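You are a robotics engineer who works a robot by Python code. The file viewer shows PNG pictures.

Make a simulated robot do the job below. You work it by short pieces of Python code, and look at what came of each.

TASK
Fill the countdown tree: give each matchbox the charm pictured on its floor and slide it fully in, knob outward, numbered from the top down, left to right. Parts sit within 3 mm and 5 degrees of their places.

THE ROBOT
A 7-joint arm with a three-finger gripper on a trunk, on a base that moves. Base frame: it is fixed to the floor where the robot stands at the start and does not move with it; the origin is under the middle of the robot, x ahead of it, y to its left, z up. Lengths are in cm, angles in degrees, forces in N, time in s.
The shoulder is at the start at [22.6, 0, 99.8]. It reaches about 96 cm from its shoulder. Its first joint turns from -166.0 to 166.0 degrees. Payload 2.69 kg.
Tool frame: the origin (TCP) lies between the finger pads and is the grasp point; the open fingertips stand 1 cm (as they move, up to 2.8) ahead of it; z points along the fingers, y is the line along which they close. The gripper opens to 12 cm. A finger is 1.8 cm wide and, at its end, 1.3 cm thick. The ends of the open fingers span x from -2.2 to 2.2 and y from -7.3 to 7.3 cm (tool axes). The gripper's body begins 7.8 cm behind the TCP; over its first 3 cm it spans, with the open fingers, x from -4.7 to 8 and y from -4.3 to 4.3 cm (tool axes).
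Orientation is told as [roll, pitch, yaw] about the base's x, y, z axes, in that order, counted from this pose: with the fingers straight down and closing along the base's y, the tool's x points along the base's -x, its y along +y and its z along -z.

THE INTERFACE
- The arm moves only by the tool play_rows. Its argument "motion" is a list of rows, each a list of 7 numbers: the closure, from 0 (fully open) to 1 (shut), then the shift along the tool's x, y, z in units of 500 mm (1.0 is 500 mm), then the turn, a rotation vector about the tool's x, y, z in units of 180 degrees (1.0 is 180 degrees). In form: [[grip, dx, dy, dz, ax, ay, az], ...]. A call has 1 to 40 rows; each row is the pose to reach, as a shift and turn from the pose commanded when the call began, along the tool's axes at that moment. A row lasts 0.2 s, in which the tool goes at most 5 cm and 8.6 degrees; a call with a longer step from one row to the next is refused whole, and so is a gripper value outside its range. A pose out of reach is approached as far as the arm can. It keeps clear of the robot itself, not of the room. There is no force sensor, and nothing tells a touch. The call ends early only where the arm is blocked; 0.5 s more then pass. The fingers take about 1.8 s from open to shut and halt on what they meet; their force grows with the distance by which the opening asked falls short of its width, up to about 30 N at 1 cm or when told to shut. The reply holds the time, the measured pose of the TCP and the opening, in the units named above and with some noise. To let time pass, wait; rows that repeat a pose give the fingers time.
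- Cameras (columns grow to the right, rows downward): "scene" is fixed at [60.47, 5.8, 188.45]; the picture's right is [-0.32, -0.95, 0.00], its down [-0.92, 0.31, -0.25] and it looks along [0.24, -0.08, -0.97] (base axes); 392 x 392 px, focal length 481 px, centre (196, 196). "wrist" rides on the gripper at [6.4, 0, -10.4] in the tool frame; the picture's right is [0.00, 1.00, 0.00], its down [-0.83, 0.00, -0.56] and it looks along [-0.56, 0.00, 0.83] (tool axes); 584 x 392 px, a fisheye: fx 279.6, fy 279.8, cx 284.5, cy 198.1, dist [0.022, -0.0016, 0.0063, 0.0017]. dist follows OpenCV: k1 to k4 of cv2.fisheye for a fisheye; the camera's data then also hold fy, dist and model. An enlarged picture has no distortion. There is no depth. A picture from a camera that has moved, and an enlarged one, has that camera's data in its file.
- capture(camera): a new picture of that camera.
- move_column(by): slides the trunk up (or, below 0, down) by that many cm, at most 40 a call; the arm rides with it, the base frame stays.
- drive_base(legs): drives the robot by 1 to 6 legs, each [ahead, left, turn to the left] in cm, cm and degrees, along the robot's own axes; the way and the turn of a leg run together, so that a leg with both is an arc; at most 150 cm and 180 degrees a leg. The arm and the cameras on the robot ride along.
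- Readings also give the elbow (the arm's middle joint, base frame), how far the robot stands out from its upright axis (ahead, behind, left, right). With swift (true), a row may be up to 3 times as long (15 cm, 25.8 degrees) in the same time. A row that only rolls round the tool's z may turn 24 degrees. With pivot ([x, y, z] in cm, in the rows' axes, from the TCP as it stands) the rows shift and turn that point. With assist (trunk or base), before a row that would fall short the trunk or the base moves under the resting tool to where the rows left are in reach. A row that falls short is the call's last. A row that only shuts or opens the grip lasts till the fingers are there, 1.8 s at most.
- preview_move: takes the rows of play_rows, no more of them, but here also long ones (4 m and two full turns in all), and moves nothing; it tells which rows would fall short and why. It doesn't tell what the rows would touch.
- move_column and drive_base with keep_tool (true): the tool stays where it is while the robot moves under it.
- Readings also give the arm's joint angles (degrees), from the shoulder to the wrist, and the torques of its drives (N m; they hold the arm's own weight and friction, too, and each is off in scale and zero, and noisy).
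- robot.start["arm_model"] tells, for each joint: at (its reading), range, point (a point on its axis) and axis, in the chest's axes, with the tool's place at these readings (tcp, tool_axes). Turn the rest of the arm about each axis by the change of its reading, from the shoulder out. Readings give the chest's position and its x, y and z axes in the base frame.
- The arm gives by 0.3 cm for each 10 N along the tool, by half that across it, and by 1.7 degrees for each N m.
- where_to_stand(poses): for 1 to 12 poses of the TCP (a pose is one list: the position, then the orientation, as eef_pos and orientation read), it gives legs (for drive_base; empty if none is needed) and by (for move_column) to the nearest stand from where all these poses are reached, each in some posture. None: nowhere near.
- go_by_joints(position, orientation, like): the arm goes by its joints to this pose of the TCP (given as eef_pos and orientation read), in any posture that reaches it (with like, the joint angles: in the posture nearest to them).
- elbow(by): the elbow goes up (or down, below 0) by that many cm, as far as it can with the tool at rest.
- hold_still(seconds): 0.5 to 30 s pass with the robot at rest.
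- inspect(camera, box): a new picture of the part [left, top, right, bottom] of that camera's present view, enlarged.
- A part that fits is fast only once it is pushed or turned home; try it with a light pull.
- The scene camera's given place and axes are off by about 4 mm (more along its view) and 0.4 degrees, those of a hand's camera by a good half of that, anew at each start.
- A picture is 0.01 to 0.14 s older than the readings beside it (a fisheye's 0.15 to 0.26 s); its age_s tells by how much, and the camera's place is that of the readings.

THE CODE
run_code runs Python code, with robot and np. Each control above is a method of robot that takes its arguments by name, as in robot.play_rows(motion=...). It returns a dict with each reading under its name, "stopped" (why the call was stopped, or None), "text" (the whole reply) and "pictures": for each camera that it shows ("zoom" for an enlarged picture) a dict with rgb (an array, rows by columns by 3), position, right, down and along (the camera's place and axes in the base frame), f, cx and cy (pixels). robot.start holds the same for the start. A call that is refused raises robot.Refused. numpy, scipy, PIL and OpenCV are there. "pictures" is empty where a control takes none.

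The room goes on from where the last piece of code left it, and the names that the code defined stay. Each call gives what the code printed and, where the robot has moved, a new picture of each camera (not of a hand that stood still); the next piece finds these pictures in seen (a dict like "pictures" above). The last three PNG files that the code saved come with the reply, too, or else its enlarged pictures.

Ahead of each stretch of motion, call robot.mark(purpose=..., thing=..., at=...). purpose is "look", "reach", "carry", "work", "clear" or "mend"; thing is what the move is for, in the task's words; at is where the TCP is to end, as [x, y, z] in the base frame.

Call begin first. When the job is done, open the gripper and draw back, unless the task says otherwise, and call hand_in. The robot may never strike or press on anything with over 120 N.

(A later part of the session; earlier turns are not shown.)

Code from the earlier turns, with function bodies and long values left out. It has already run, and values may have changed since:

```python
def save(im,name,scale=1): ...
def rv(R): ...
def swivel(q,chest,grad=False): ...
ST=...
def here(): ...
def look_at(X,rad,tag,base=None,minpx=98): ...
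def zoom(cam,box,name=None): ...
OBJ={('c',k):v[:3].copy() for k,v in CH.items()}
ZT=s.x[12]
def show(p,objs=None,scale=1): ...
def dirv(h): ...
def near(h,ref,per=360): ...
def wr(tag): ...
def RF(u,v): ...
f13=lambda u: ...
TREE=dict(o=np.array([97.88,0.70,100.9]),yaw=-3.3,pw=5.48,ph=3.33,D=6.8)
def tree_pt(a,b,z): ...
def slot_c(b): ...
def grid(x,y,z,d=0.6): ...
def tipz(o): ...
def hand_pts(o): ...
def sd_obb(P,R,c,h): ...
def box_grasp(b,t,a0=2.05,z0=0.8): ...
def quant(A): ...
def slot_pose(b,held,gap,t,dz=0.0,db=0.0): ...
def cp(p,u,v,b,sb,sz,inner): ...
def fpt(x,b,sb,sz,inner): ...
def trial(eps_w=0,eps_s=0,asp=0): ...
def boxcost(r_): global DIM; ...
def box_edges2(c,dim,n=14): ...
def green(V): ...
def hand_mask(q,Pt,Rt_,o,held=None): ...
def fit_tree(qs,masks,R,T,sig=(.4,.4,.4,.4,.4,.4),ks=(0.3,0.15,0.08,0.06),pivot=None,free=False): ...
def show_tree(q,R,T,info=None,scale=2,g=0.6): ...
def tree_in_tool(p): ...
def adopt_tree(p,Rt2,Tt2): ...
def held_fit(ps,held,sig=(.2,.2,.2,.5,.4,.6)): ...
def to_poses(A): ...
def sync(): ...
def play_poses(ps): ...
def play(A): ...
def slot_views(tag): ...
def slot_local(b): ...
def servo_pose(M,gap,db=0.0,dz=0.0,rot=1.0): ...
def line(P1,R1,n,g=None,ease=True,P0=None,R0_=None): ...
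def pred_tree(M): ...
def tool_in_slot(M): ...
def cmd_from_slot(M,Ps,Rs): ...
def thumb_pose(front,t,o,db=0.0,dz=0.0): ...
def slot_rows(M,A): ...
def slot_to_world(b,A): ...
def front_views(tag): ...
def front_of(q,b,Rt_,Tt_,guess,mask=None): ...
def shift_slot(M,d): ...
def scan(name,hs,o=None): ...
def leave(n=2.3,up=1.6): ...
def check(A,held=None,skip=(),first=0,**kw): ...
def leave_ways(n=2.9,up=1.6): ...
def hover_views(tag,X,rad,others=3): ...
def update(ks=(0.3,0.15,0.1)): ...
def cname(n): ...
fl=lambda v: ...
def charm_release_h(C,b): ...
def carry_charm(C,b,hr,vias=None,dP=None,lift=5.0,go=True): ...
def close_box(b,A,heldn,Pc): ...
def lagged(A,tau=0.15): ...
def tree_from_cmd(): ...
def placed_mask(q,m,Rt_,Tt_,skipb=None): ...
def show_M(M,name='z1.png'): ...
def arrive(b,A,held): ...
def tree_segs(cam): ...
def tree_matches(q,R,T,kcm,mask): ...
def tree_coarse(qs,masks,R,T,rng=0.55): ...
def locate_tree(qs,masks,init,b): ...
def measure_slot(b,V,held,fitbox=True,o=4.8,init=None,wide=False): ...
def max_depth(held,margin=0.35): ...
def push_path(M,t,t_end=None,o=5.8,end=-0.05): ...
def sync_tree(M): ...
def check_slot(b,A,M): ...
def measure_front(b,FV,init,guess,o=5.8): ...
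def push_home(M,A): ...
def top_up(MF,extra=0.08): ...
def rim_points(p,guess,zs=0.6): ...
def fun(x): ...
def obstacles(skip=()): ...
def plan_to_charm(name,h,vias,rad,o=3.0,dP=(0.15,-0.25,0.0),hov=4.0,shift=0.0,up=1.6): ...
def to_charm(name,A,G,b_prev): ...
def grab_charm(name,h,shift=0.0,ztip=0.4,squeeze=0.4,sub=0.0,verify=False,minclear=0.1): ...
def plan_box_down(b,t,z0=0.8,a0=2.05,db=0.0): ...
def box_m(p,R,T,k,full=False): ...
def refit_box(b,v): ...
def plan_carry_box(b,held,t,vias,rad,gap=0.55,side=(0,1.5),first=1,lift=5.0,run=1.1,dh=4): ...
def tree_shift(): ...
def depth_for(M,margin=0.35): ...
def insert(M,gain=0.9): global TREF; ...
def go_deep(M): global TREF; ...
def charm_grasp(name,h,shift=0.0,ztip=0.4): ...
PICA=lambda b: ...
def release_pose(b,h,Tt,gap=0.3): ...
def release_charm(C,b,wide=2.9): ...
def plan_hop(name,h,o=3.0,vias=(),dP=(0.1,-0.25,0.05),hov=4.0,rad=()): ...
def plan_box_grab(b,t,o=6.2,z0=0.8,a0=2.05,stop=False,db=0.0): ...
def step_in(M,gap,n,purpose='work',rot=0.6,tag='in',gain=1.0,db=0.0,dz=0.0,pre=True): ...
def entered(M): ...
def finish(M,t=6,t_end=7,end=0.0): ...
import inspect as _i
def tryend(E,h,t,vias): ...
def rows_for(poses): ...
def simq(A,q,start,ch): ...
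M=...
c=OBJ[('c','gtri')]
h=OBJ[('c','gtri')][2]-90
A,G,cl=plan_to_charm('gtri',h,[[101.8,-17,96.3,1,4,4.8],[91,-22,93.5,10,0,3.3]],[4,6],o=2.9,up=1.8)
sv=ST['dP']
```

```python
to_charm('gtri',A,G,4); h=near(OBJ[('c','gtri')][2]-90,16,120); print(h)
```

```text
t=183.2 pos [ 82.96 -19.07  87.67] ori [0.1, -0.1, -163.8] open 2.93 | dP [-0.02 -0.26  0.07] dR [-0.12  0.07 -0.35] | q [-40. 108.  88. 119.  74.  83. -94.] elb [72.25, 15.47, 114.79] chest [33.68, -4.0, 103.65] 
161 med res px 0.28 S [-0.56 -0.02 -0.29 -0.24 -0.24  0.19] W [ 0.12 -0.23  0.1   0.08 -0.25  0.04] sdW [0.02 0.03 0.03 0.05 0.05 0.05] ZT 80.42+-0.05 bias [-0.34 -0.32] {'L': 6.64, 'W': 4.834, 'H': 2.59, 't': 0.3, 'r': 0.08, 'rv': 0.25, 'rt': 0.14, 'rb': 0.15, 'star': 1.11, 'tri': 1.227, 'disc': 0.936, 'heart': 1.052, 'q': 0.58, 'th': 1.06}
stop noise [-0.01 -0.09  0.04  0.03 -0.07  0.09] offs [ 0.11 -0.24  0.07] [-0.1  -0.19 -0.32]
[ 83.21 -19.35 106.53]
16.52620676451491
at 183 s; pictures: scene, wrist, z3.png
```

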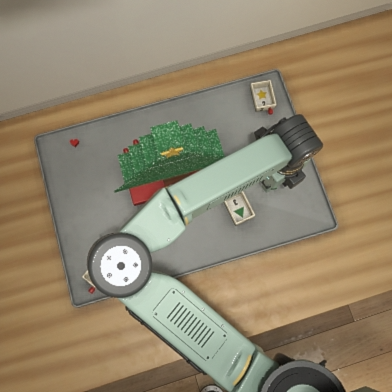

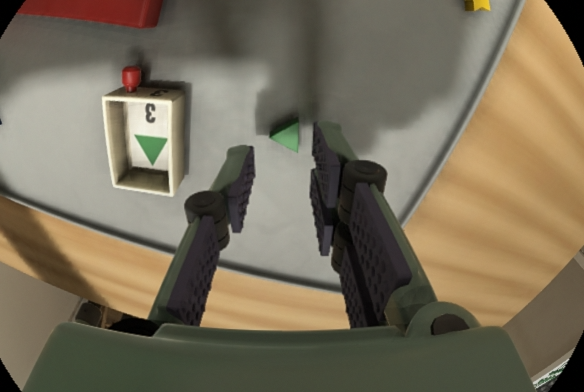

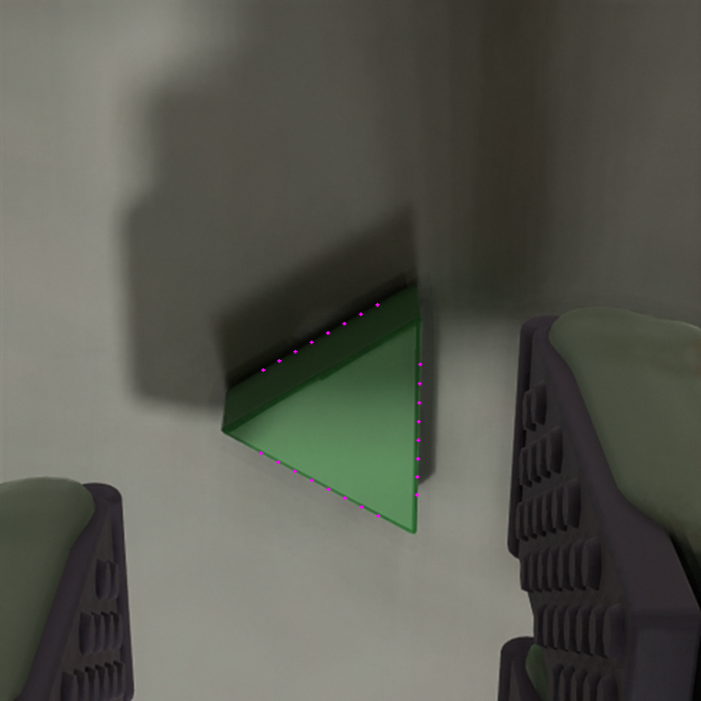

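```python
C=grab_charm('gtri',h); print(C['ok'])
C['href']=h; hr=charm_release_h(C,3); print(hr)
A=carry_charm(C,3,hr,dP=np.array([0.12,-0.25,0.06]),go=False)
```

```text
clear: finger-floor 0.38@5, link-3 3.51@5, body-panel 3.74@5, finger-3 3.76@5 | arm [('star', (7.37, 5.0)), ('panel', (8.86, 5.0))]
   q min [-40. 105.  89. 119.  74.  80. -96.] max [-39. 108.  93. 120.  78.  83. -94.] ikerr 0.00 sw 75
t=185.1 pos [ 83.01 -19.13  83.68] ori [0.0, -0.1, -163.3] open 1.88 | dP [-0.01 -0.32  0.13] dR [-0.03  0.1  -0.05] | q [-39. 105.  93. 120.  78.  80. -96.] elb [72.89, 15.3, 113.07] chest [33.68, -4.0, 103.65] 
width 1.84 opening 1.88 | charm in tool [0.09 0.31 3.18] moved [ 0.   -0.09  0.02  0.   -0.01 -0.21] 17
True
-23.48785008622464
clear: finger-3 0.43@9, finger-k3 2.56@9, body-panel 3.62@9, link-3 4.55@0, body-row4 4.59@9 | arm [('star', (7.68, 0.0)), ('panel', (9.26, 0.0))]
   q min [-57. 106.  86. 119.  72.  80. -96.] max [-39. 109.  93. 129.  77.  83. -48.] ikerr 0.00 sw 75
10 rows
every row is in reach
at 185 s; pictures: scene, wrist, z1.png
```

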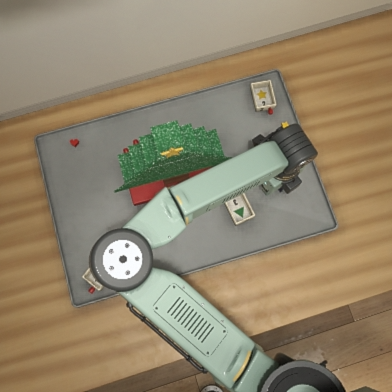

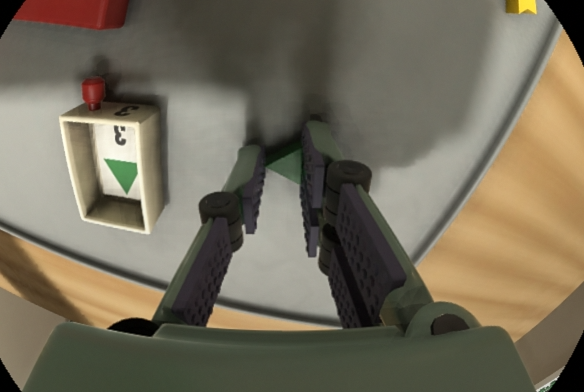

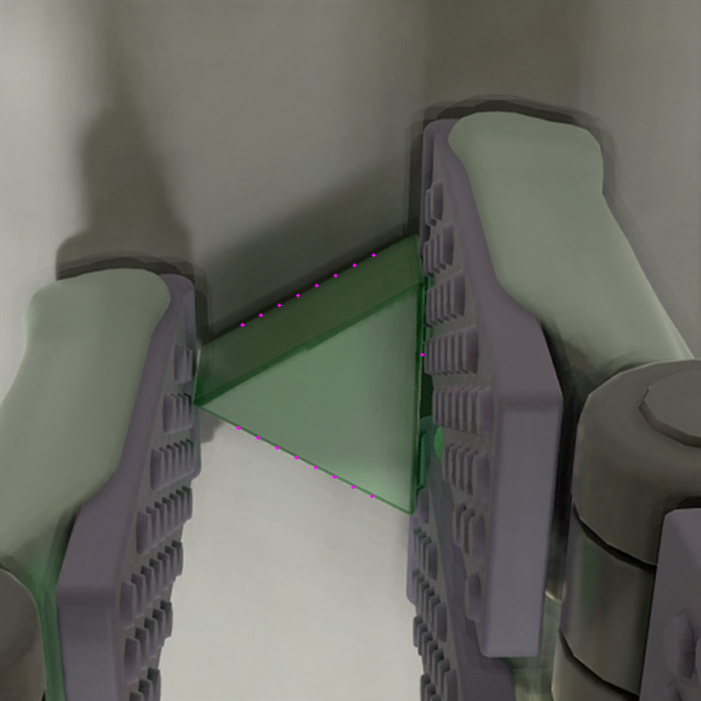

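```python
carry_charm(C,3,hr,dP=np.array([0.12,-0.25,0.08]))
```

```text
clear: finger-3 0.41@9, finger-k3 2.56@9, body-panel 3.61@9, link-3 4.55@0, body-row4 4.57@9 | arm [('star', (7.68, 0.0)), ('panel', (9.26, 0.0))]
   q min [-57. 106.  86. 119.  72.  80. -96.] max [-39. 109.  93. 129.  77.  83. -48.] ikerr 0.00 sw 75
10 rows
t=187.6 pos [79.79 -9.96 86.17] ori [0.2, 0.0, 156.5] open 1.88 | dP [-0.05 -0.24  0.03] dR [-0.18  0.08 -0.33] | q [-57. 102.  85. 130.  78.  86. -50.] elb [65.59, 23.63, 111.0] chest [33.68, -4.0, 103.66] 
166 med res px 0.29 S [-0.56 -0.03 -0.3  -0.25 -0.24  0.19] W [ 0.12 -0.23  0.1   0.08 -0.25  0.04] sdW [0.02 0.03 0.03 0.05 0.05 0.05] ZT 80.42+-0.04 bias [-0.34 -0.34] {'L': 6.64, 'W': 4.835, 'H': 2.591, 't': 0.3, 'r': 0.08, 'rv': 0.25, 'rt': 0.14, 'rb': 0.15, 'star': 1.109, 'tri': 1.224, 'disc': 0.936, 'heart': 1.054, 'q': 0.58, 'th': 1.062}
stop noise [-0.03 -0.04  0.01  0.05 -0.01  0.16] offs [-0.01 -0.25  0.15] [-0.3  -0.19 -0.27]
charm in box frame [-0.97 -0.01  2.69] tips over rim 0.47
at 188 s; pictures: scene, wrist, z2.png
```

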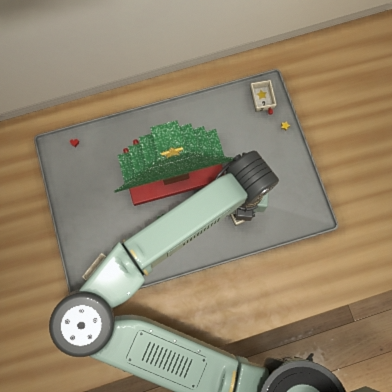

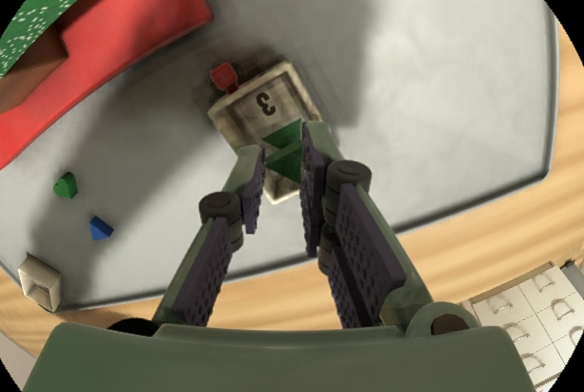

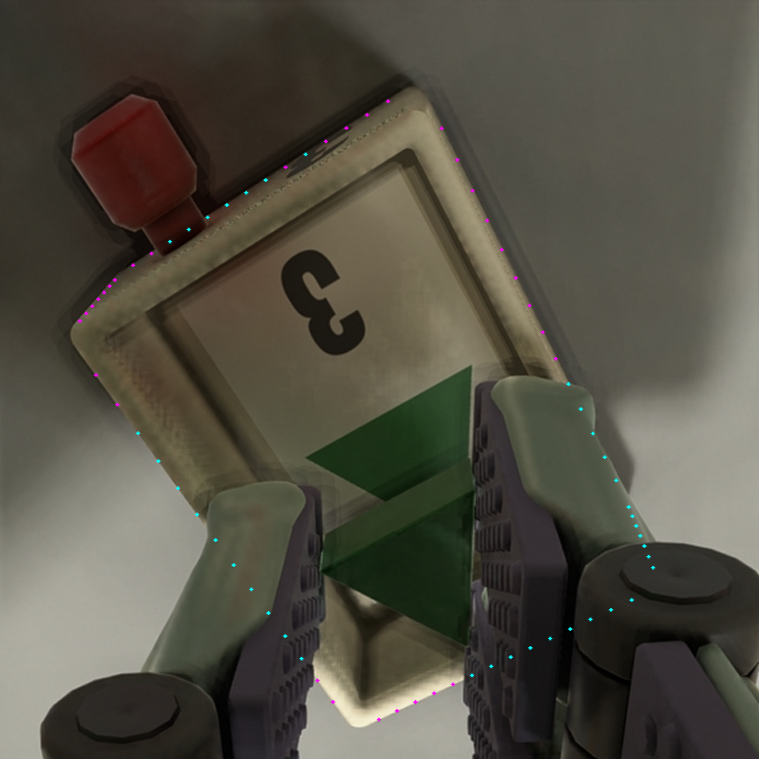

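```python
release_charm(C,3,3.0)
wr('after3'); v=look_at(np.r_[OBJ[('b',3)][:2],ZT+1.5],4.6,'after3'); R_,T_,info=refit_box(3,v); save(show(v,scale=1.3),'z2.png')
exec(_i.getsource(plan_box_grab).replace('2.2*np.sin(np.radians(t))','2.2*abs(np.sin(np.radians(t)))'))
t3=-6
A,heldn,Pc,res=plan_box_grab(3,t3,o=6.2,z0=0.8,a0=2.2); print(np.round(A,2)); check(lagged(A),first=2,sub=1,arm=False)
```

```text
t=188.3 pos [79.83 -9.83 86.02] ori [0.2, 0.0, 156.5] open 3.01 | dP [-0.13 -0.13  0.02] dR [-0.18  0.08 -0.33] | q [-57. 102.  85. 129.  78.  86. -49.] elb [66.08, 23.31, 111.44] chest [33.68, -4.0, 103.66] 
box 3 refit [ 0.09  0.1   0.16 -0.01  0.04  0.1 ] 36 0.40
clear: body-panel 0.43@7, finger-3 0.45@0, finger-floor 0.69@7, body-row3 0.79@5, finger-k3 1.60@7 | arm [('star', (8.29, 7.0)), ('panel', (9.07, 7.0))]
   q min [-57. 100.  84. 129.  78.  84. -80.] max [-56. 102.  88. 129.  87.  86. -51.] ikerr 0.00 sw 81
[[ 80.18  -9.69  86.18 -21.18  -0.4    3.3 ]
 [ 80.82  -9.68  86.57 -15.11  -1.63   4.11]
 [ 81.47  -9.66  86.67  -8.01  -3.06   4.84]
 [ 82.1   -9.64  86.64  -0.92  -4.5    5.51]
 [ 82.71  -9.62  86.28   6.07  -5.91   6.16]
 [ 82.75  -9.62  84.92   6.52  -6.     6.2 ]
 [ 82.75  -9.62  84.1    6.52  -6.     6.2 ]
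 [ 82.75  -9.62  83.83   6.52  -6.     6.2 ]]
clear: finger-3 0.36@0, body-panel 0.43@16, finger-floor 0.71@18, body-row3 0.79@15, finger-k3 1.59@12, body-row4 2.21@18 | arm []
at 188 s; pictures: scene, wrist, z2.png
```

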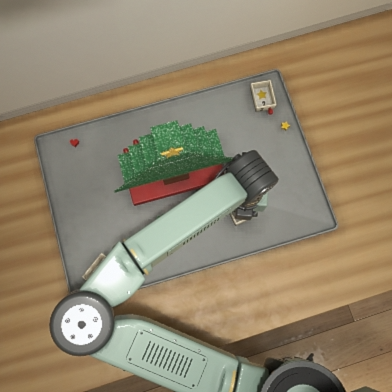

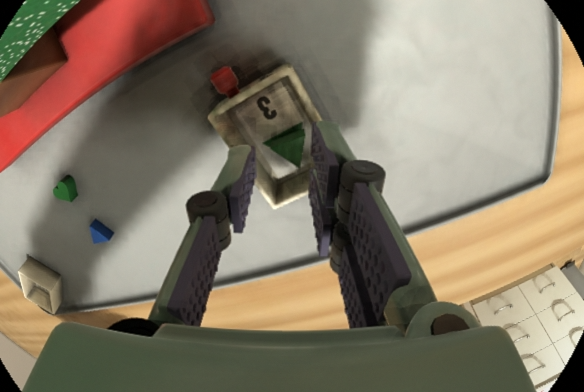

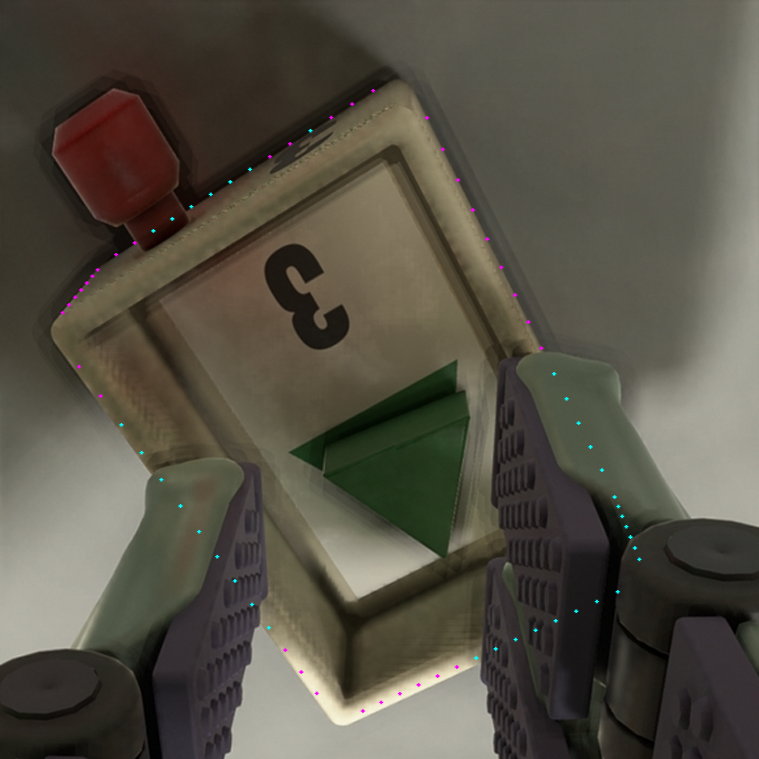

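```python
HELD=close_box(3,A,heldn,Pc)
A=plan_carry_box(3,HELD,t3,[[85,-20,94,2],[105.5,-19.5,98.5,-1],[106.0,-3,99.3,-2.5]],[7,8,3],side=(-1.5,0.6),lift=5.5)
print(np.round(A[:,:5],1))
```

```text
t=190.8 pos [82.93 -9.89 83.89] ori [0.1, 5.9, -173.8] open 4.8 | dP [ 0.18 -0.27  0.06] dR [-0.11  0.09 -0.33] | q [-56. 103.  90. 129.  85.  81. -79.] elb [66.41, 22.79, 111.7] chest [33.68, -4.14, 103.37] 
box in hand: moved [-0.26 -0.    0.17  0.22  0.06  0.06] [0.01 0.01 0.01] 117 0.54 opening 4.8
24 rows; every row is in reach
clear: body-panel 0.21@0, body-row3 0.51@0, box-row2 0.56@23, box-row1 0.65@23, box-row3 0.67@23, box-knob5 1.49@21, box-knob6 1.65@23 | arm [('star', (8.27, 0.0)), ('panel', (9.18, 0.0))]
   q min [-56. 103.  81.  69.  73.  81. -79.] max [-25. 111.  89. 128.  85.  93. -26.] ikerr 0.00 sw 78
clear: body-panel 0.20@0, body-row3 0.52@0, box-row2 0.57@49, box-row1 0.66@49, box-row3 0.68@49, box-knob5 1.49@45 | arm []
[[ 82.7  -9.6  84.5   6.   -6. ]
 [ 82.7  -9.6  86.4   4.6  -6. ]
 [ 82.9 -10.5  89.4   2.7  -6. ]
 [ 83.6 -13.4  91.    2.3  -6. ]
 [ 84.4 -16.4  92.4   2.2  -6. ]
 [ 86.5 -18.7  93.8   1.8  -6. ]
 [ 89.6 -19.7  94.9   1.3  -6. ]
 [ 92.9 -19.8  95.7   0.8  -6. ]
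 [ 96.2 -19.7  96.5   0.4  -6. ]
 [ 99.6 -19.5  97.2  -0.1  -6. ]
 [102.7 -18.3  97.9  -0.7  -6. ]
 [104.8 -15.8  98.5  -1.2  -6. ]
 [105.7 -12.5  98.8  -1.6  -6. ]
 [105.8  -9.   99.   -2.   -6. ]
 [105.9  -5.6  99.2  -2.3  -6. ]
 [105.7  -2.2  99.1  -2.6  -6. ]
 [105.1   0.4  98.8  -2.8  -6. ]
 [104.7   2.   98.5  -2.9  -6. ]
 [104.7   2.5  98.4  -2.9  -6. ]
 [104.7   3.   98.2  -2.9  -6. ]
 [104.6   3.4  98.   -2.9  -6. ]
 [104.2   3.6  98.   -2.9  -6. ]
 [103.8   3.6  98.   -2.9  -6. ]
 [103.6   3.7  98.   -2.9  -6. ]]
at 191 s; pictures: scene, wrist, z1.png
```

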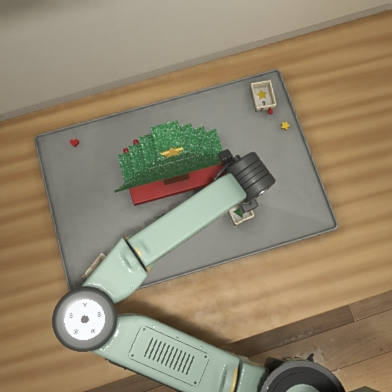

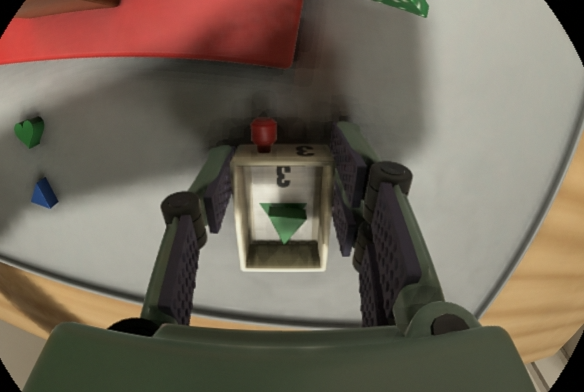

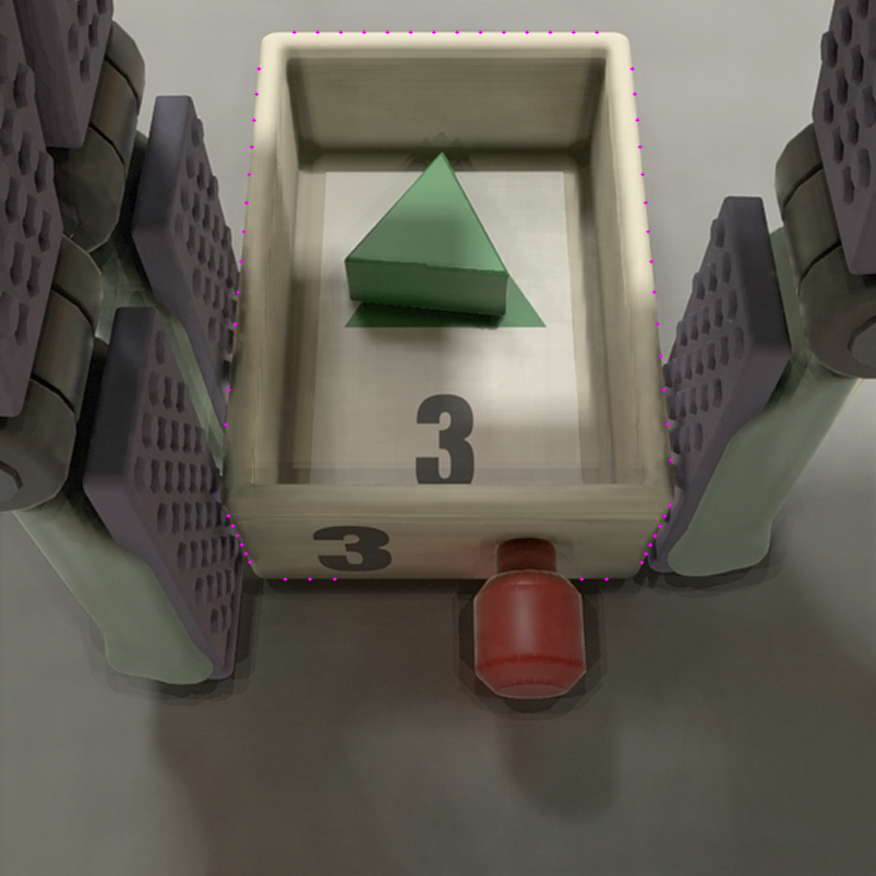

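```python
M=arrive(3,A,HELD); tree_shift(); TREF=zoom('scene',[175,125,245,195]); print('swivel',swivel(np.array(ST['last']['joint angles']),np.array(ST['last']['chest position'])))
```

```text
t=196.0 pos [103.59   3.38  97.91] ori [-0.1, 5.9, 176.8] open 4.8 | dP [-0.02 -0.27 -0.06] dR [ 0.1   0.09 -0.28] | q [-48. 107.  84.  77.  78.  94. -28.] elb [69.27, 18.88, 114.34] chest [33.56, -3.97, 103.73] 
box back in slot frame (out,right,up) [ 0.408 -0.011 -0.094] turn [ 0.137  0.076 -0.038] | tree off [0.146 0.012 0.102] [0.002 0.019 0.107] sd [0.022 0.006 0.022] 16/17 0.49 (14.9, 10.8) | box [ 0.003  0.003  0.006 -0.079  0.036  0.068] 108 0.47
   tree shift cm (right,down) [(0.003, 0.005), (0.004, 0.004), (0.004, 0.005), (0.003, 0.004)]
swivel 83.98218377817507
at 196 s; pictures: scene, wrist, z1.png
```

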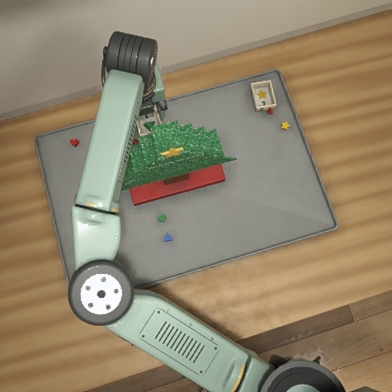

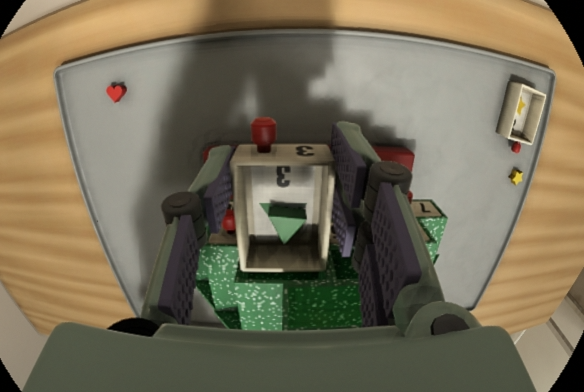

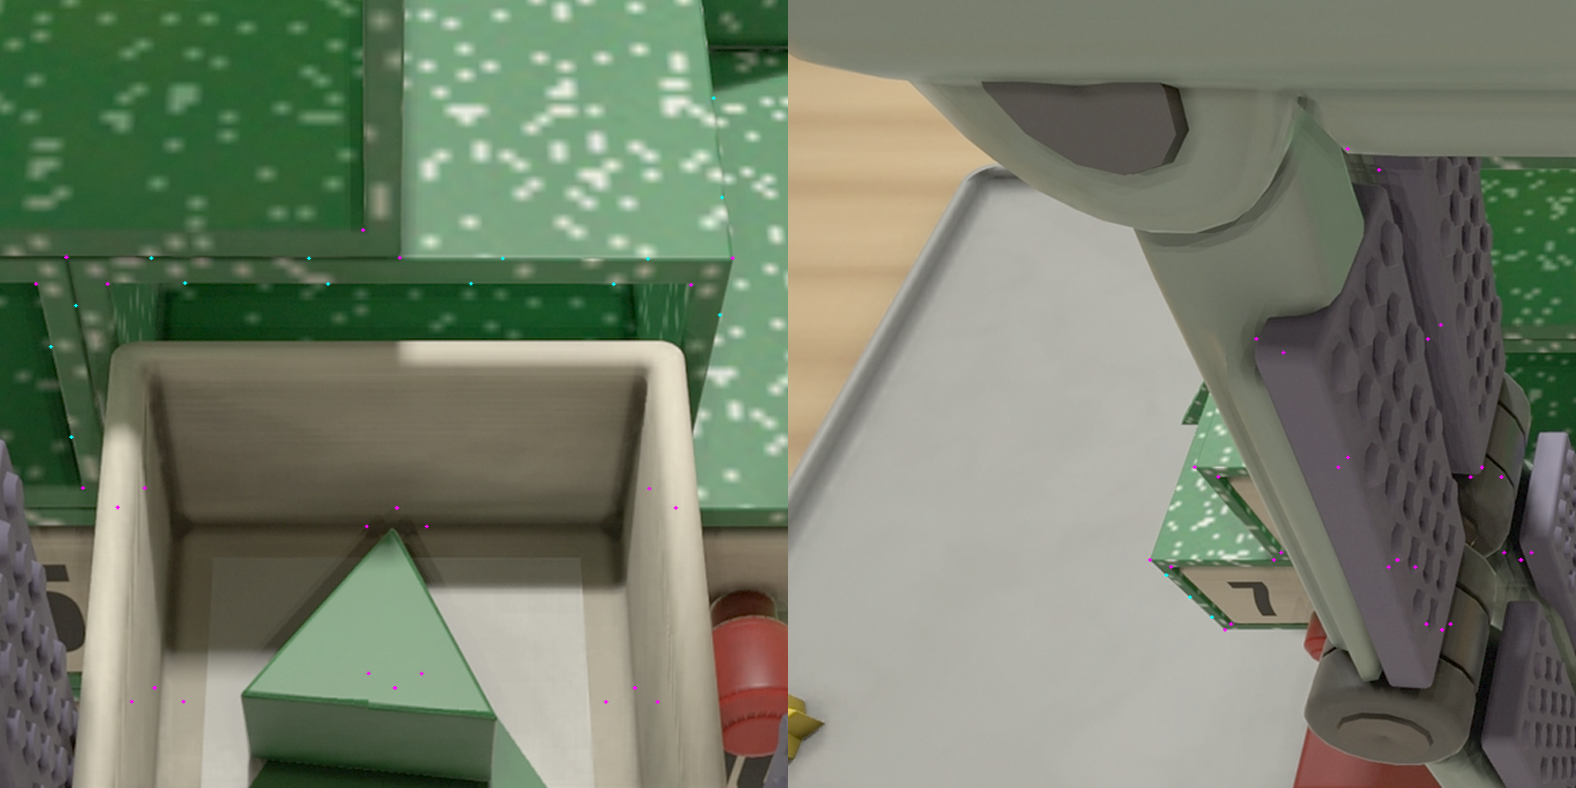

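```python
M=step_in(M,-0.42,3,gain=0.7,dz=0.025); print(entered(M))
if entered(M):
    a=here(); d=depth_for(M); a[:3]-=dirv(TREE['yaw'])*(d+M['e'][0]); r=check(np.array([a]),skip=('floor',))
    if r[0][1][0]>0.2: M=go_deep(M); check_slot(3,push_path(M,6,7,end=0.0),M)
```

```text
t=197.1 pos [102.88   3.34  98.05] ori [0.2, 6.1, 176.9] open 4.8 | dP [ 0.1  -0.37 -0.02] dR [-0.12 -0.05 -0.23] | q [-49. 107.  83.  79.  77.  94. -29.] elb [68.72, 19.56, 114.45] chest [33.57, -3.96, 103.73] 
   torques [0.58, 20.2, -9.33, -2.41, -0.07, -0.02, 0.04]
box back in slot frame (out,right,up) [-0.241  0.065  0.184] turn [-0.086 -0.051  0.231] | tree off [-0.18  -0.069 -0.188] [ 0.141  0.081 -0.246] sd [0.052 0.009 0.067] 8/9 0.23 (9.5, 6.8)
   tree shift cm (right,down) [(0.0, 0.001), (0.0, 0.0), (0.001, 0.001), (0.0, 0.001)]
False
at 197 s; pictures: scene, wrist, z1.png
```

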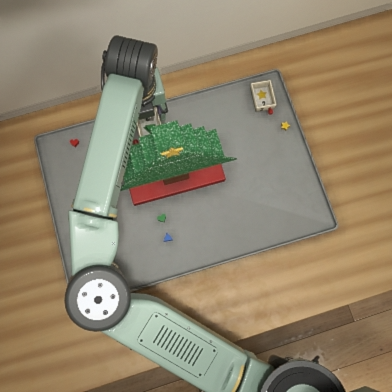

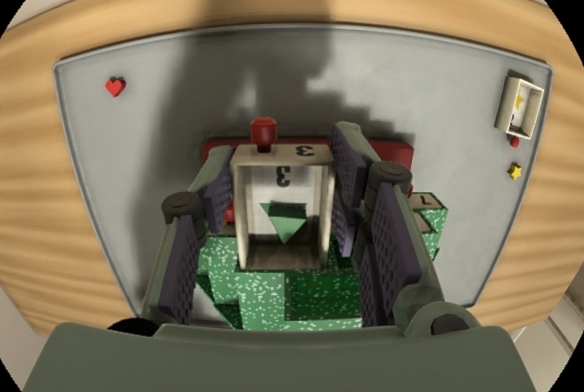

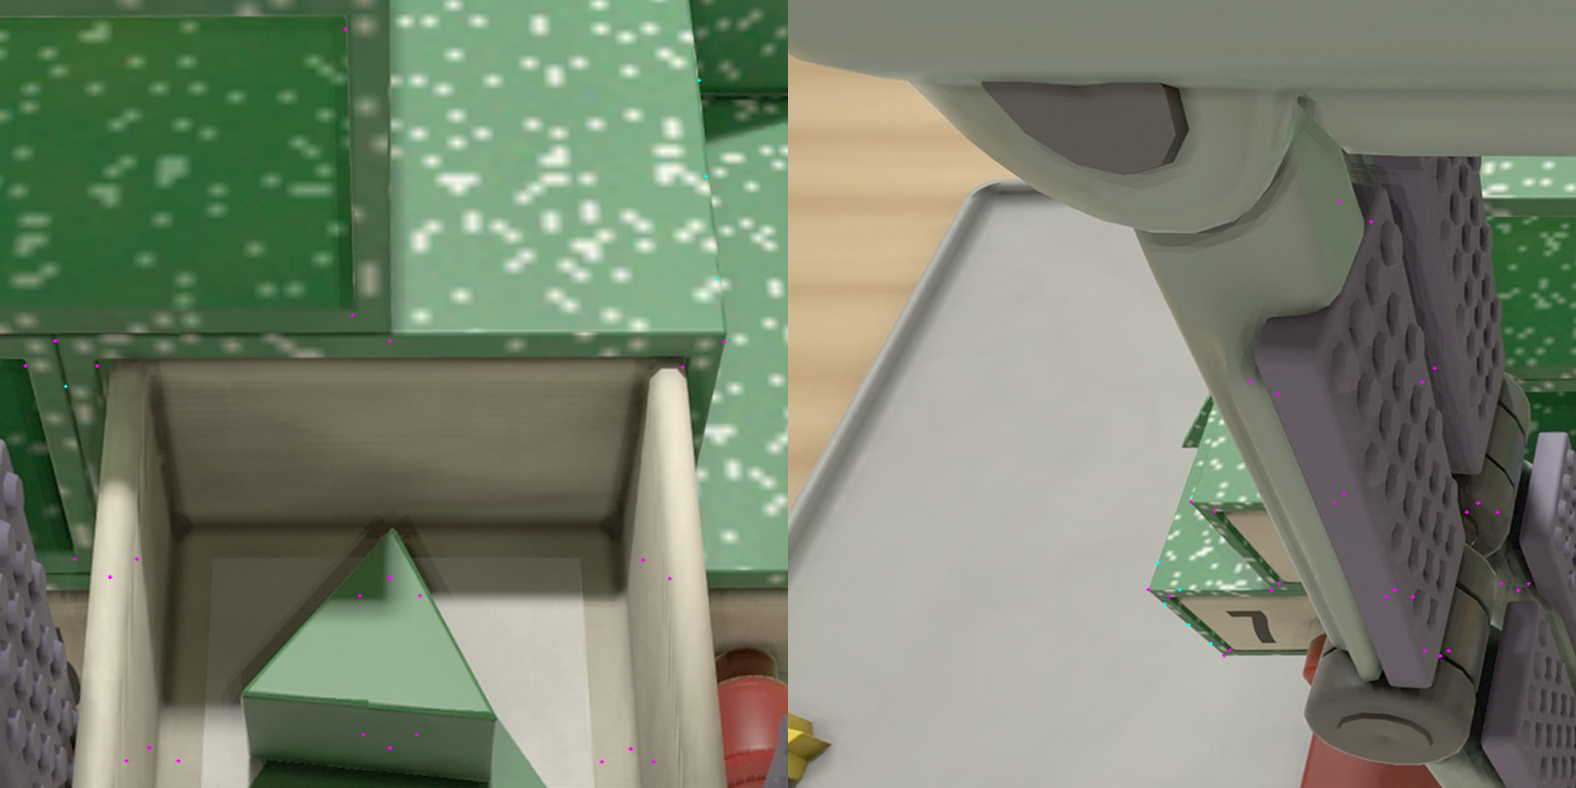

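```python
_hm0=hand_mask
BOXCUT={'a':-3.35}
src=_i.getsource(_hm0).replace("grid((-3.35,3.35)","grid((BOXCUT['a'],3.35)")
exec(src)
BOXCUT['a']=-2.75
for d0 in ([0.18,0.0,0.188],[0.08,0,0.14],[0.1,0,0.05]):
    init=(M['Rt'],M['Tt']+M['Rt']@np.array(d0))
    qs=M['qs']; masks=[placed_mask(q,hand_mask(q,np.zeros(3),np.eye(3),4.8,M['held']),*init) for q in qs]
    Rt_,Tt_,ti=fit_tree(qs,masks,*init,sig=(.3,.3,.3,.3,.25,.4),ks=(0.15,0.1,0.08,0.06,0.05),pivot=slot_local(3))
    Rb,Tb=M['held']; e=Rt_.T@(Tb+Rb@[-3.3,0,1.3]-Tt_)-slot_local(3); print(np.round(e,3),np.degrees(rv(Rt_.T@Rb)),ti['n'],ti['res'],ti['sd'][:3],[(m[4],m[5]) for q,mm in ti['Ms'] for m in mm])
    if d0[0]==0.08: M2=dict(M,Rt=Rt_,Tt=Tt_,ti=ti,e=e,er=np.degrees(rv(Rt_.T@Rb)))
show_M(M2)
```

```text
[-0.21  0.07  0.11] [-0.31 -0.03  0.06] 18 0.544963532330309 [0.02 0.01 0.03] [('it', 1), ('it', 3), ('it', 3), ('it', 3), ('it', 3), ('step', 3), ('step', 3), ('side', 3), ('side', 3), ('side', 3), ('seam', 1), ('seam', 1), ('seam', 2), ('step', 7), ('os', 7), ('os', 7), ('os', 7), ('side', 7)]
[-0.21  0.07  0.12] [-0.31 -0.03  0.06] 18 0.5453454194128797 [0.02 0.01 0.03] [('it', 1), ('it', 3), ('it', 3), ('it', 3), ('it', 3), ('step', 3), ('step', 3), ('side', 3), ('side', 3), ('side', 3), ('seam', 1), ('seam', 1), ('seam', 2), ('step', 7), ('os', 7), ('os', 7), ('os', 7), ('side', 7)]
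[-0.21  0.07  0.12] [-0.3  -0.03  0.06] 18 0.5469848554505434 [0.02 0.01 0.03] [('it', 1), ('it', 3), ('it', 3), ('it', 3), ('it', 3), ('step', 3), ('step', 3), ('side', 3), ('side', 3), ('side', 3), ('seam', 1), ('seam', 1), ('seam', 2), ('step', 7), ('os', 7), ('os', 7), ('os', 7), ('side', 7)]
at 197 s; pictures: z1.png
```

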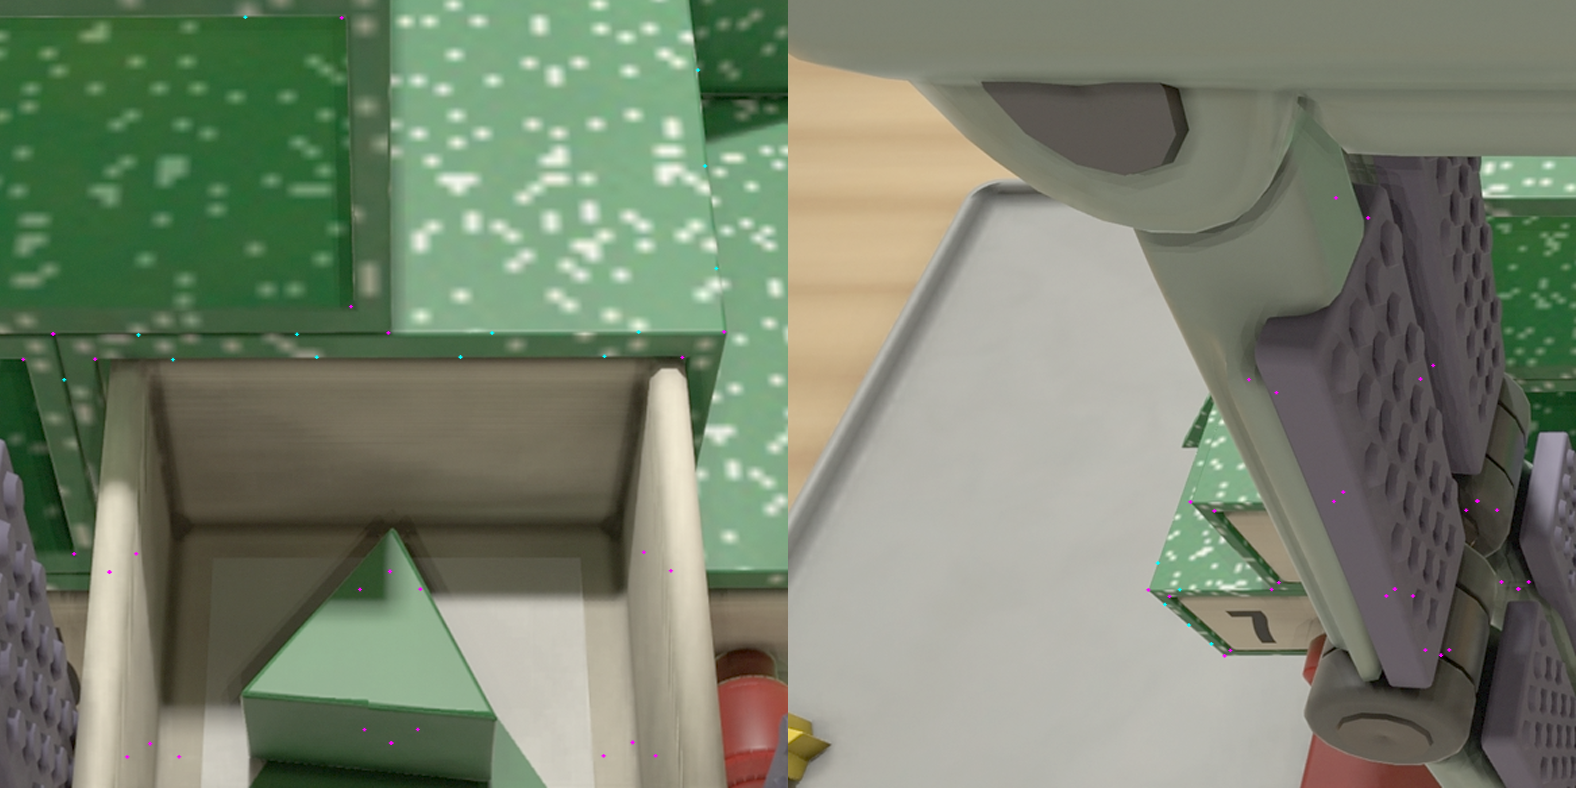

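```python
dd=np.array([0.055,0.01,0.045]); M=dict(M2,Tt=M2['Tt']+M2['Rt']@dd,e=M2['e']-dd); print(M['e'])
a=here(); d=depth_for(M); a[:3]-=dirv(TREE['yaw'])*(d+M['e'][0]); r=check(np.array([a]),skip=('floor',)); print(d)
if r[0][1][0]>0.2:
    BOXCUT['a']=-3.35+d+0.1
    M=go_deep(M); check_slot(3,push_path(M,6,7,end=0.0),M)
```

```text
[-0.27  0.06  0.07]
clear: link-row1 0.19@0, finger-row1 0.57@1, finger-row2 0.81@1, finger-row3 1.33@1, link-row2 1.70@1, finger-knob5 1.96@1 | arm [('star', (11.28, 1.0)), ('shelf', (12.59, 0.0))]
   q min [-52. 107.  82.  84.  77.  94. -31.] max [-52. 107.  82.  84.  77.  94. -31.] ikerr 0.00 sw 84
2.515067295413142
at 197 s; pictures: none, as the robot has not moved
```

```python
TREF=zoom('scene',[175,125,245,195]); d=2.35; BOXCUT['a']=-3.35+d-0.2
M=step_in(M,-d,5,rot=0.3,tag='deep',gain=0.8,dz=0.02); M['deep']=True; BOXCUT['a']=-3.35
A=push_path(M,6,7,end=0.0); check_slot(3,A,M); print(np.round(A,2))
```

```text
t=198.4 pos [100.85   3.52  98.16] ori [0.2, 6.1, 176.8] open 4.8 | dP [ 0.15 -0.23  0.13] dR [-0.21 -0.05 -0.32] | q [-52. 107.  82.  84.  76.  94. -31.] elb [67.45, 20.86, 114.8] chest [33.56, -3.96, 103.73] 
   torques [0.1, 18.11, -9.29, -1.86, -0.17, -0.11, -0.05]
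box back in slot frame (out,right,up) [-2.24  -0.045  0.131] turn [-0.032 -0.162 -0.194] | tree off [-0.111  0.066 -0.103] [-0.182  0.14   0.234] sd [0.014 0.008 0.025] 20/21 0.22 (22.0, 16.1)
   tree shift cm (right,down) [(0.0, -0.0), (0.0, -0.0), (0.0, 0.0), (0.0, -0.0)]
clear: finger-row2 0.23@15, link-row1 0.42@0, finger-row1 0.51@15, finger-row3 1.01@15, link-row2 1.90@0, finger-knob4 1.97@15 | arm [('wall', (5.85, 6.0)), ('star', (8.89, 7.0))]
   q min [-52. 106.  82.  54.  72.  94. -31.] max [-33. 107.  88.  84.  77. 106. -20.] ikerr 0.00 sw 84
[[ 3.21 -0.06  2.24 -0.3  -6.26  5.8 ]
 [ 3.61 -0.06  2.2  -0.28 -5.22  5.8 ]
 [ 4.76 -0.06  2.08 -0.2  -2.22  5.8 ]
 [ 6.1  -0.06  1.95 -0.12  1.26  5.8 ]
 [ 7.43 -0.08  1.82 -0.03  4.73  5.8 ]
 [ 7.92 -1.18  1.77  0.    6.    5.8 ]
 [ 7.82 -2.49  1.77  0.    6.    5.8 ]
 [ 7.27 -2.65  1.77  0.    6.    5.8 ]
 [ 6.53 -2.65  1.77  0.    6.16  5.8 ]
 [ 5.65 -2.65  1.76  0.    6.36  5.8 ]
 [ 4.77 -2.65  1.76  0.    6.55  5.8 ]
 [ 3.91 -2.65  1.75  0.    6.74  5.8 ]
 [ 3.26 -2.65  1.75  0.    6.89  5.8 ]
 [ 2.87 -2.65  1.75  0.    6.97  5.8 ]
 [ 2.74 -2.65  1.75  0.    7.    5.8 ]]
at 198 s; pictures: scene, wrist, z1.png
```

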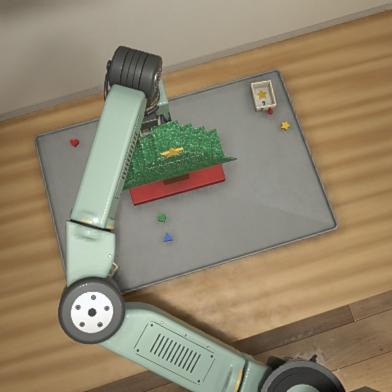

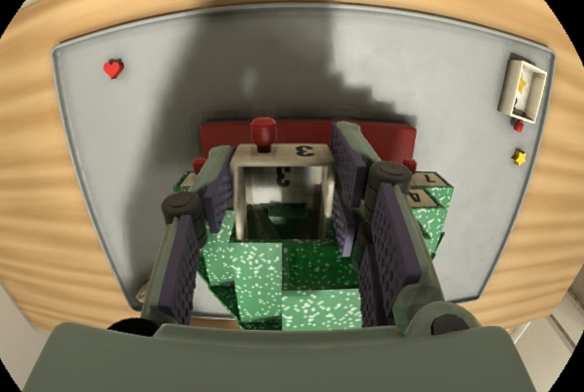

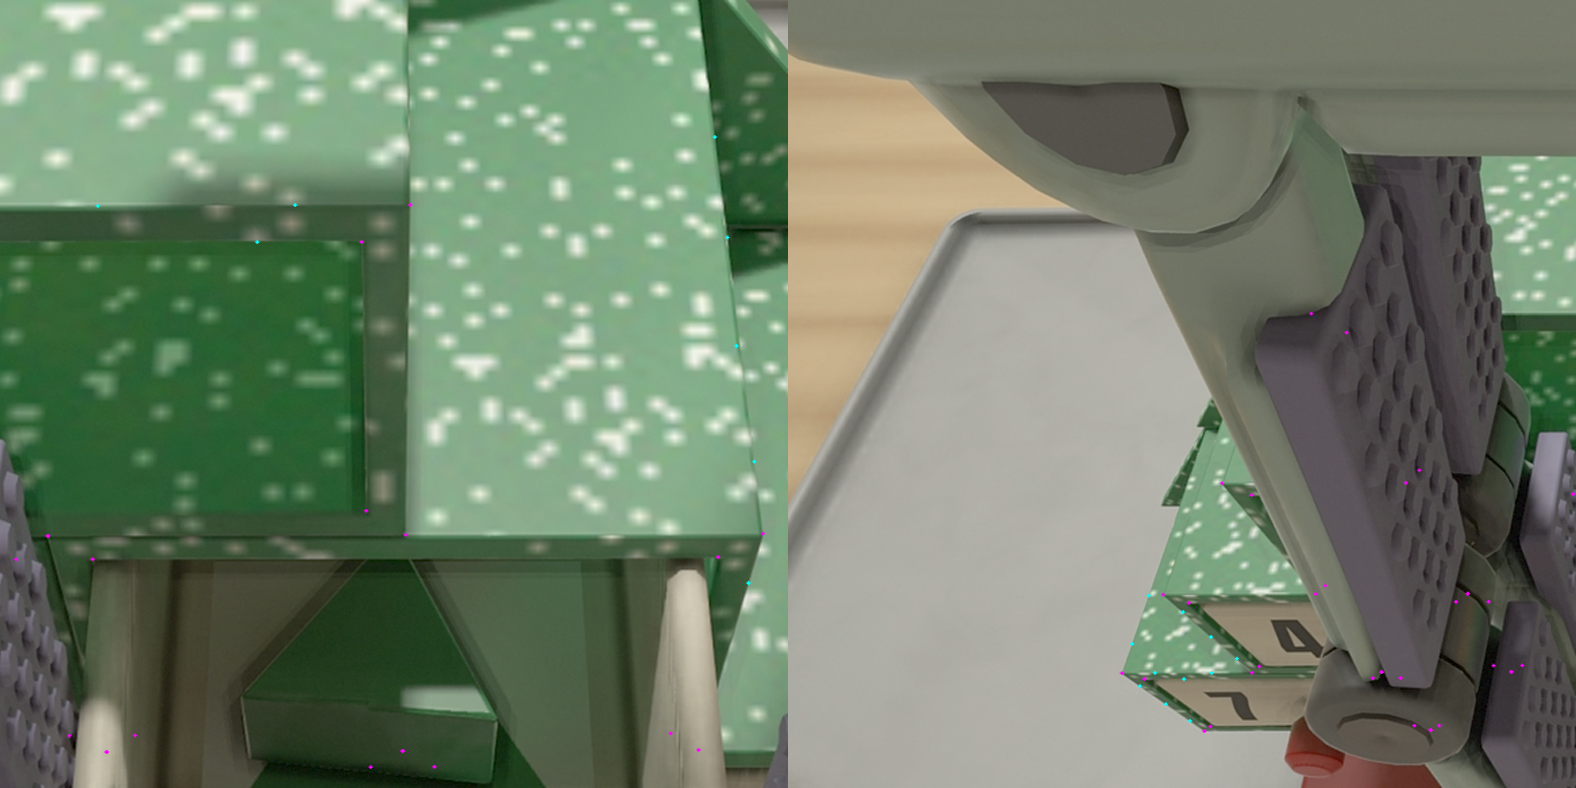

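```python
MF=finish(M,6,7,end=0.02)
c=OBJ[('c','ystar')]; print(c,OBJ[('b',2)]); scan('ystar',[c[2]-90+72*k for k in (-3,-2,-1,0,1,2)],2.8)
```

```text
t=202.1 pos [100.27   0.75  97.75] ori [0.0, -6.7, 177.0] open 5.73 | dP [ 0.14 -0.44  0.21] dR [-0.21 -0.51 -0.42] | q [-43. 107.  86.  73.  71. 105. -30.] elb [71.24, 16.48, 114.74] chest [33.6, -3.98, 103.73] 
   torques [-1.59, 19.38, -7.91, -1.34, -0.66, 1.26, -0.13]
   tree shift cm (right,down) [(0.001, 0.002), (0.001, 0.002), (0.002, 0.001), (0.001, 0.003)]
front 0.042 (n=10), by the thumb 0.046, thumb off knob [0.   0.03] | tree [0.01 0.   0.01] 72 0.73 (65.8, 48.5)
   tree vs model [-0.13  0.01 -0.1 ] yaw -2.76
[ 96.25 -27.67  32.02] [ 104.95  -25.2  -188.36]
ystar ['-274: k2 0.81', '-202: rim 0.19', '-130: rim 0.70', '-58: rim -0.14', '14: rim 0.04', '86: k2 0.81']
at 202 s; pictures: scene, wrist, z2.png
```

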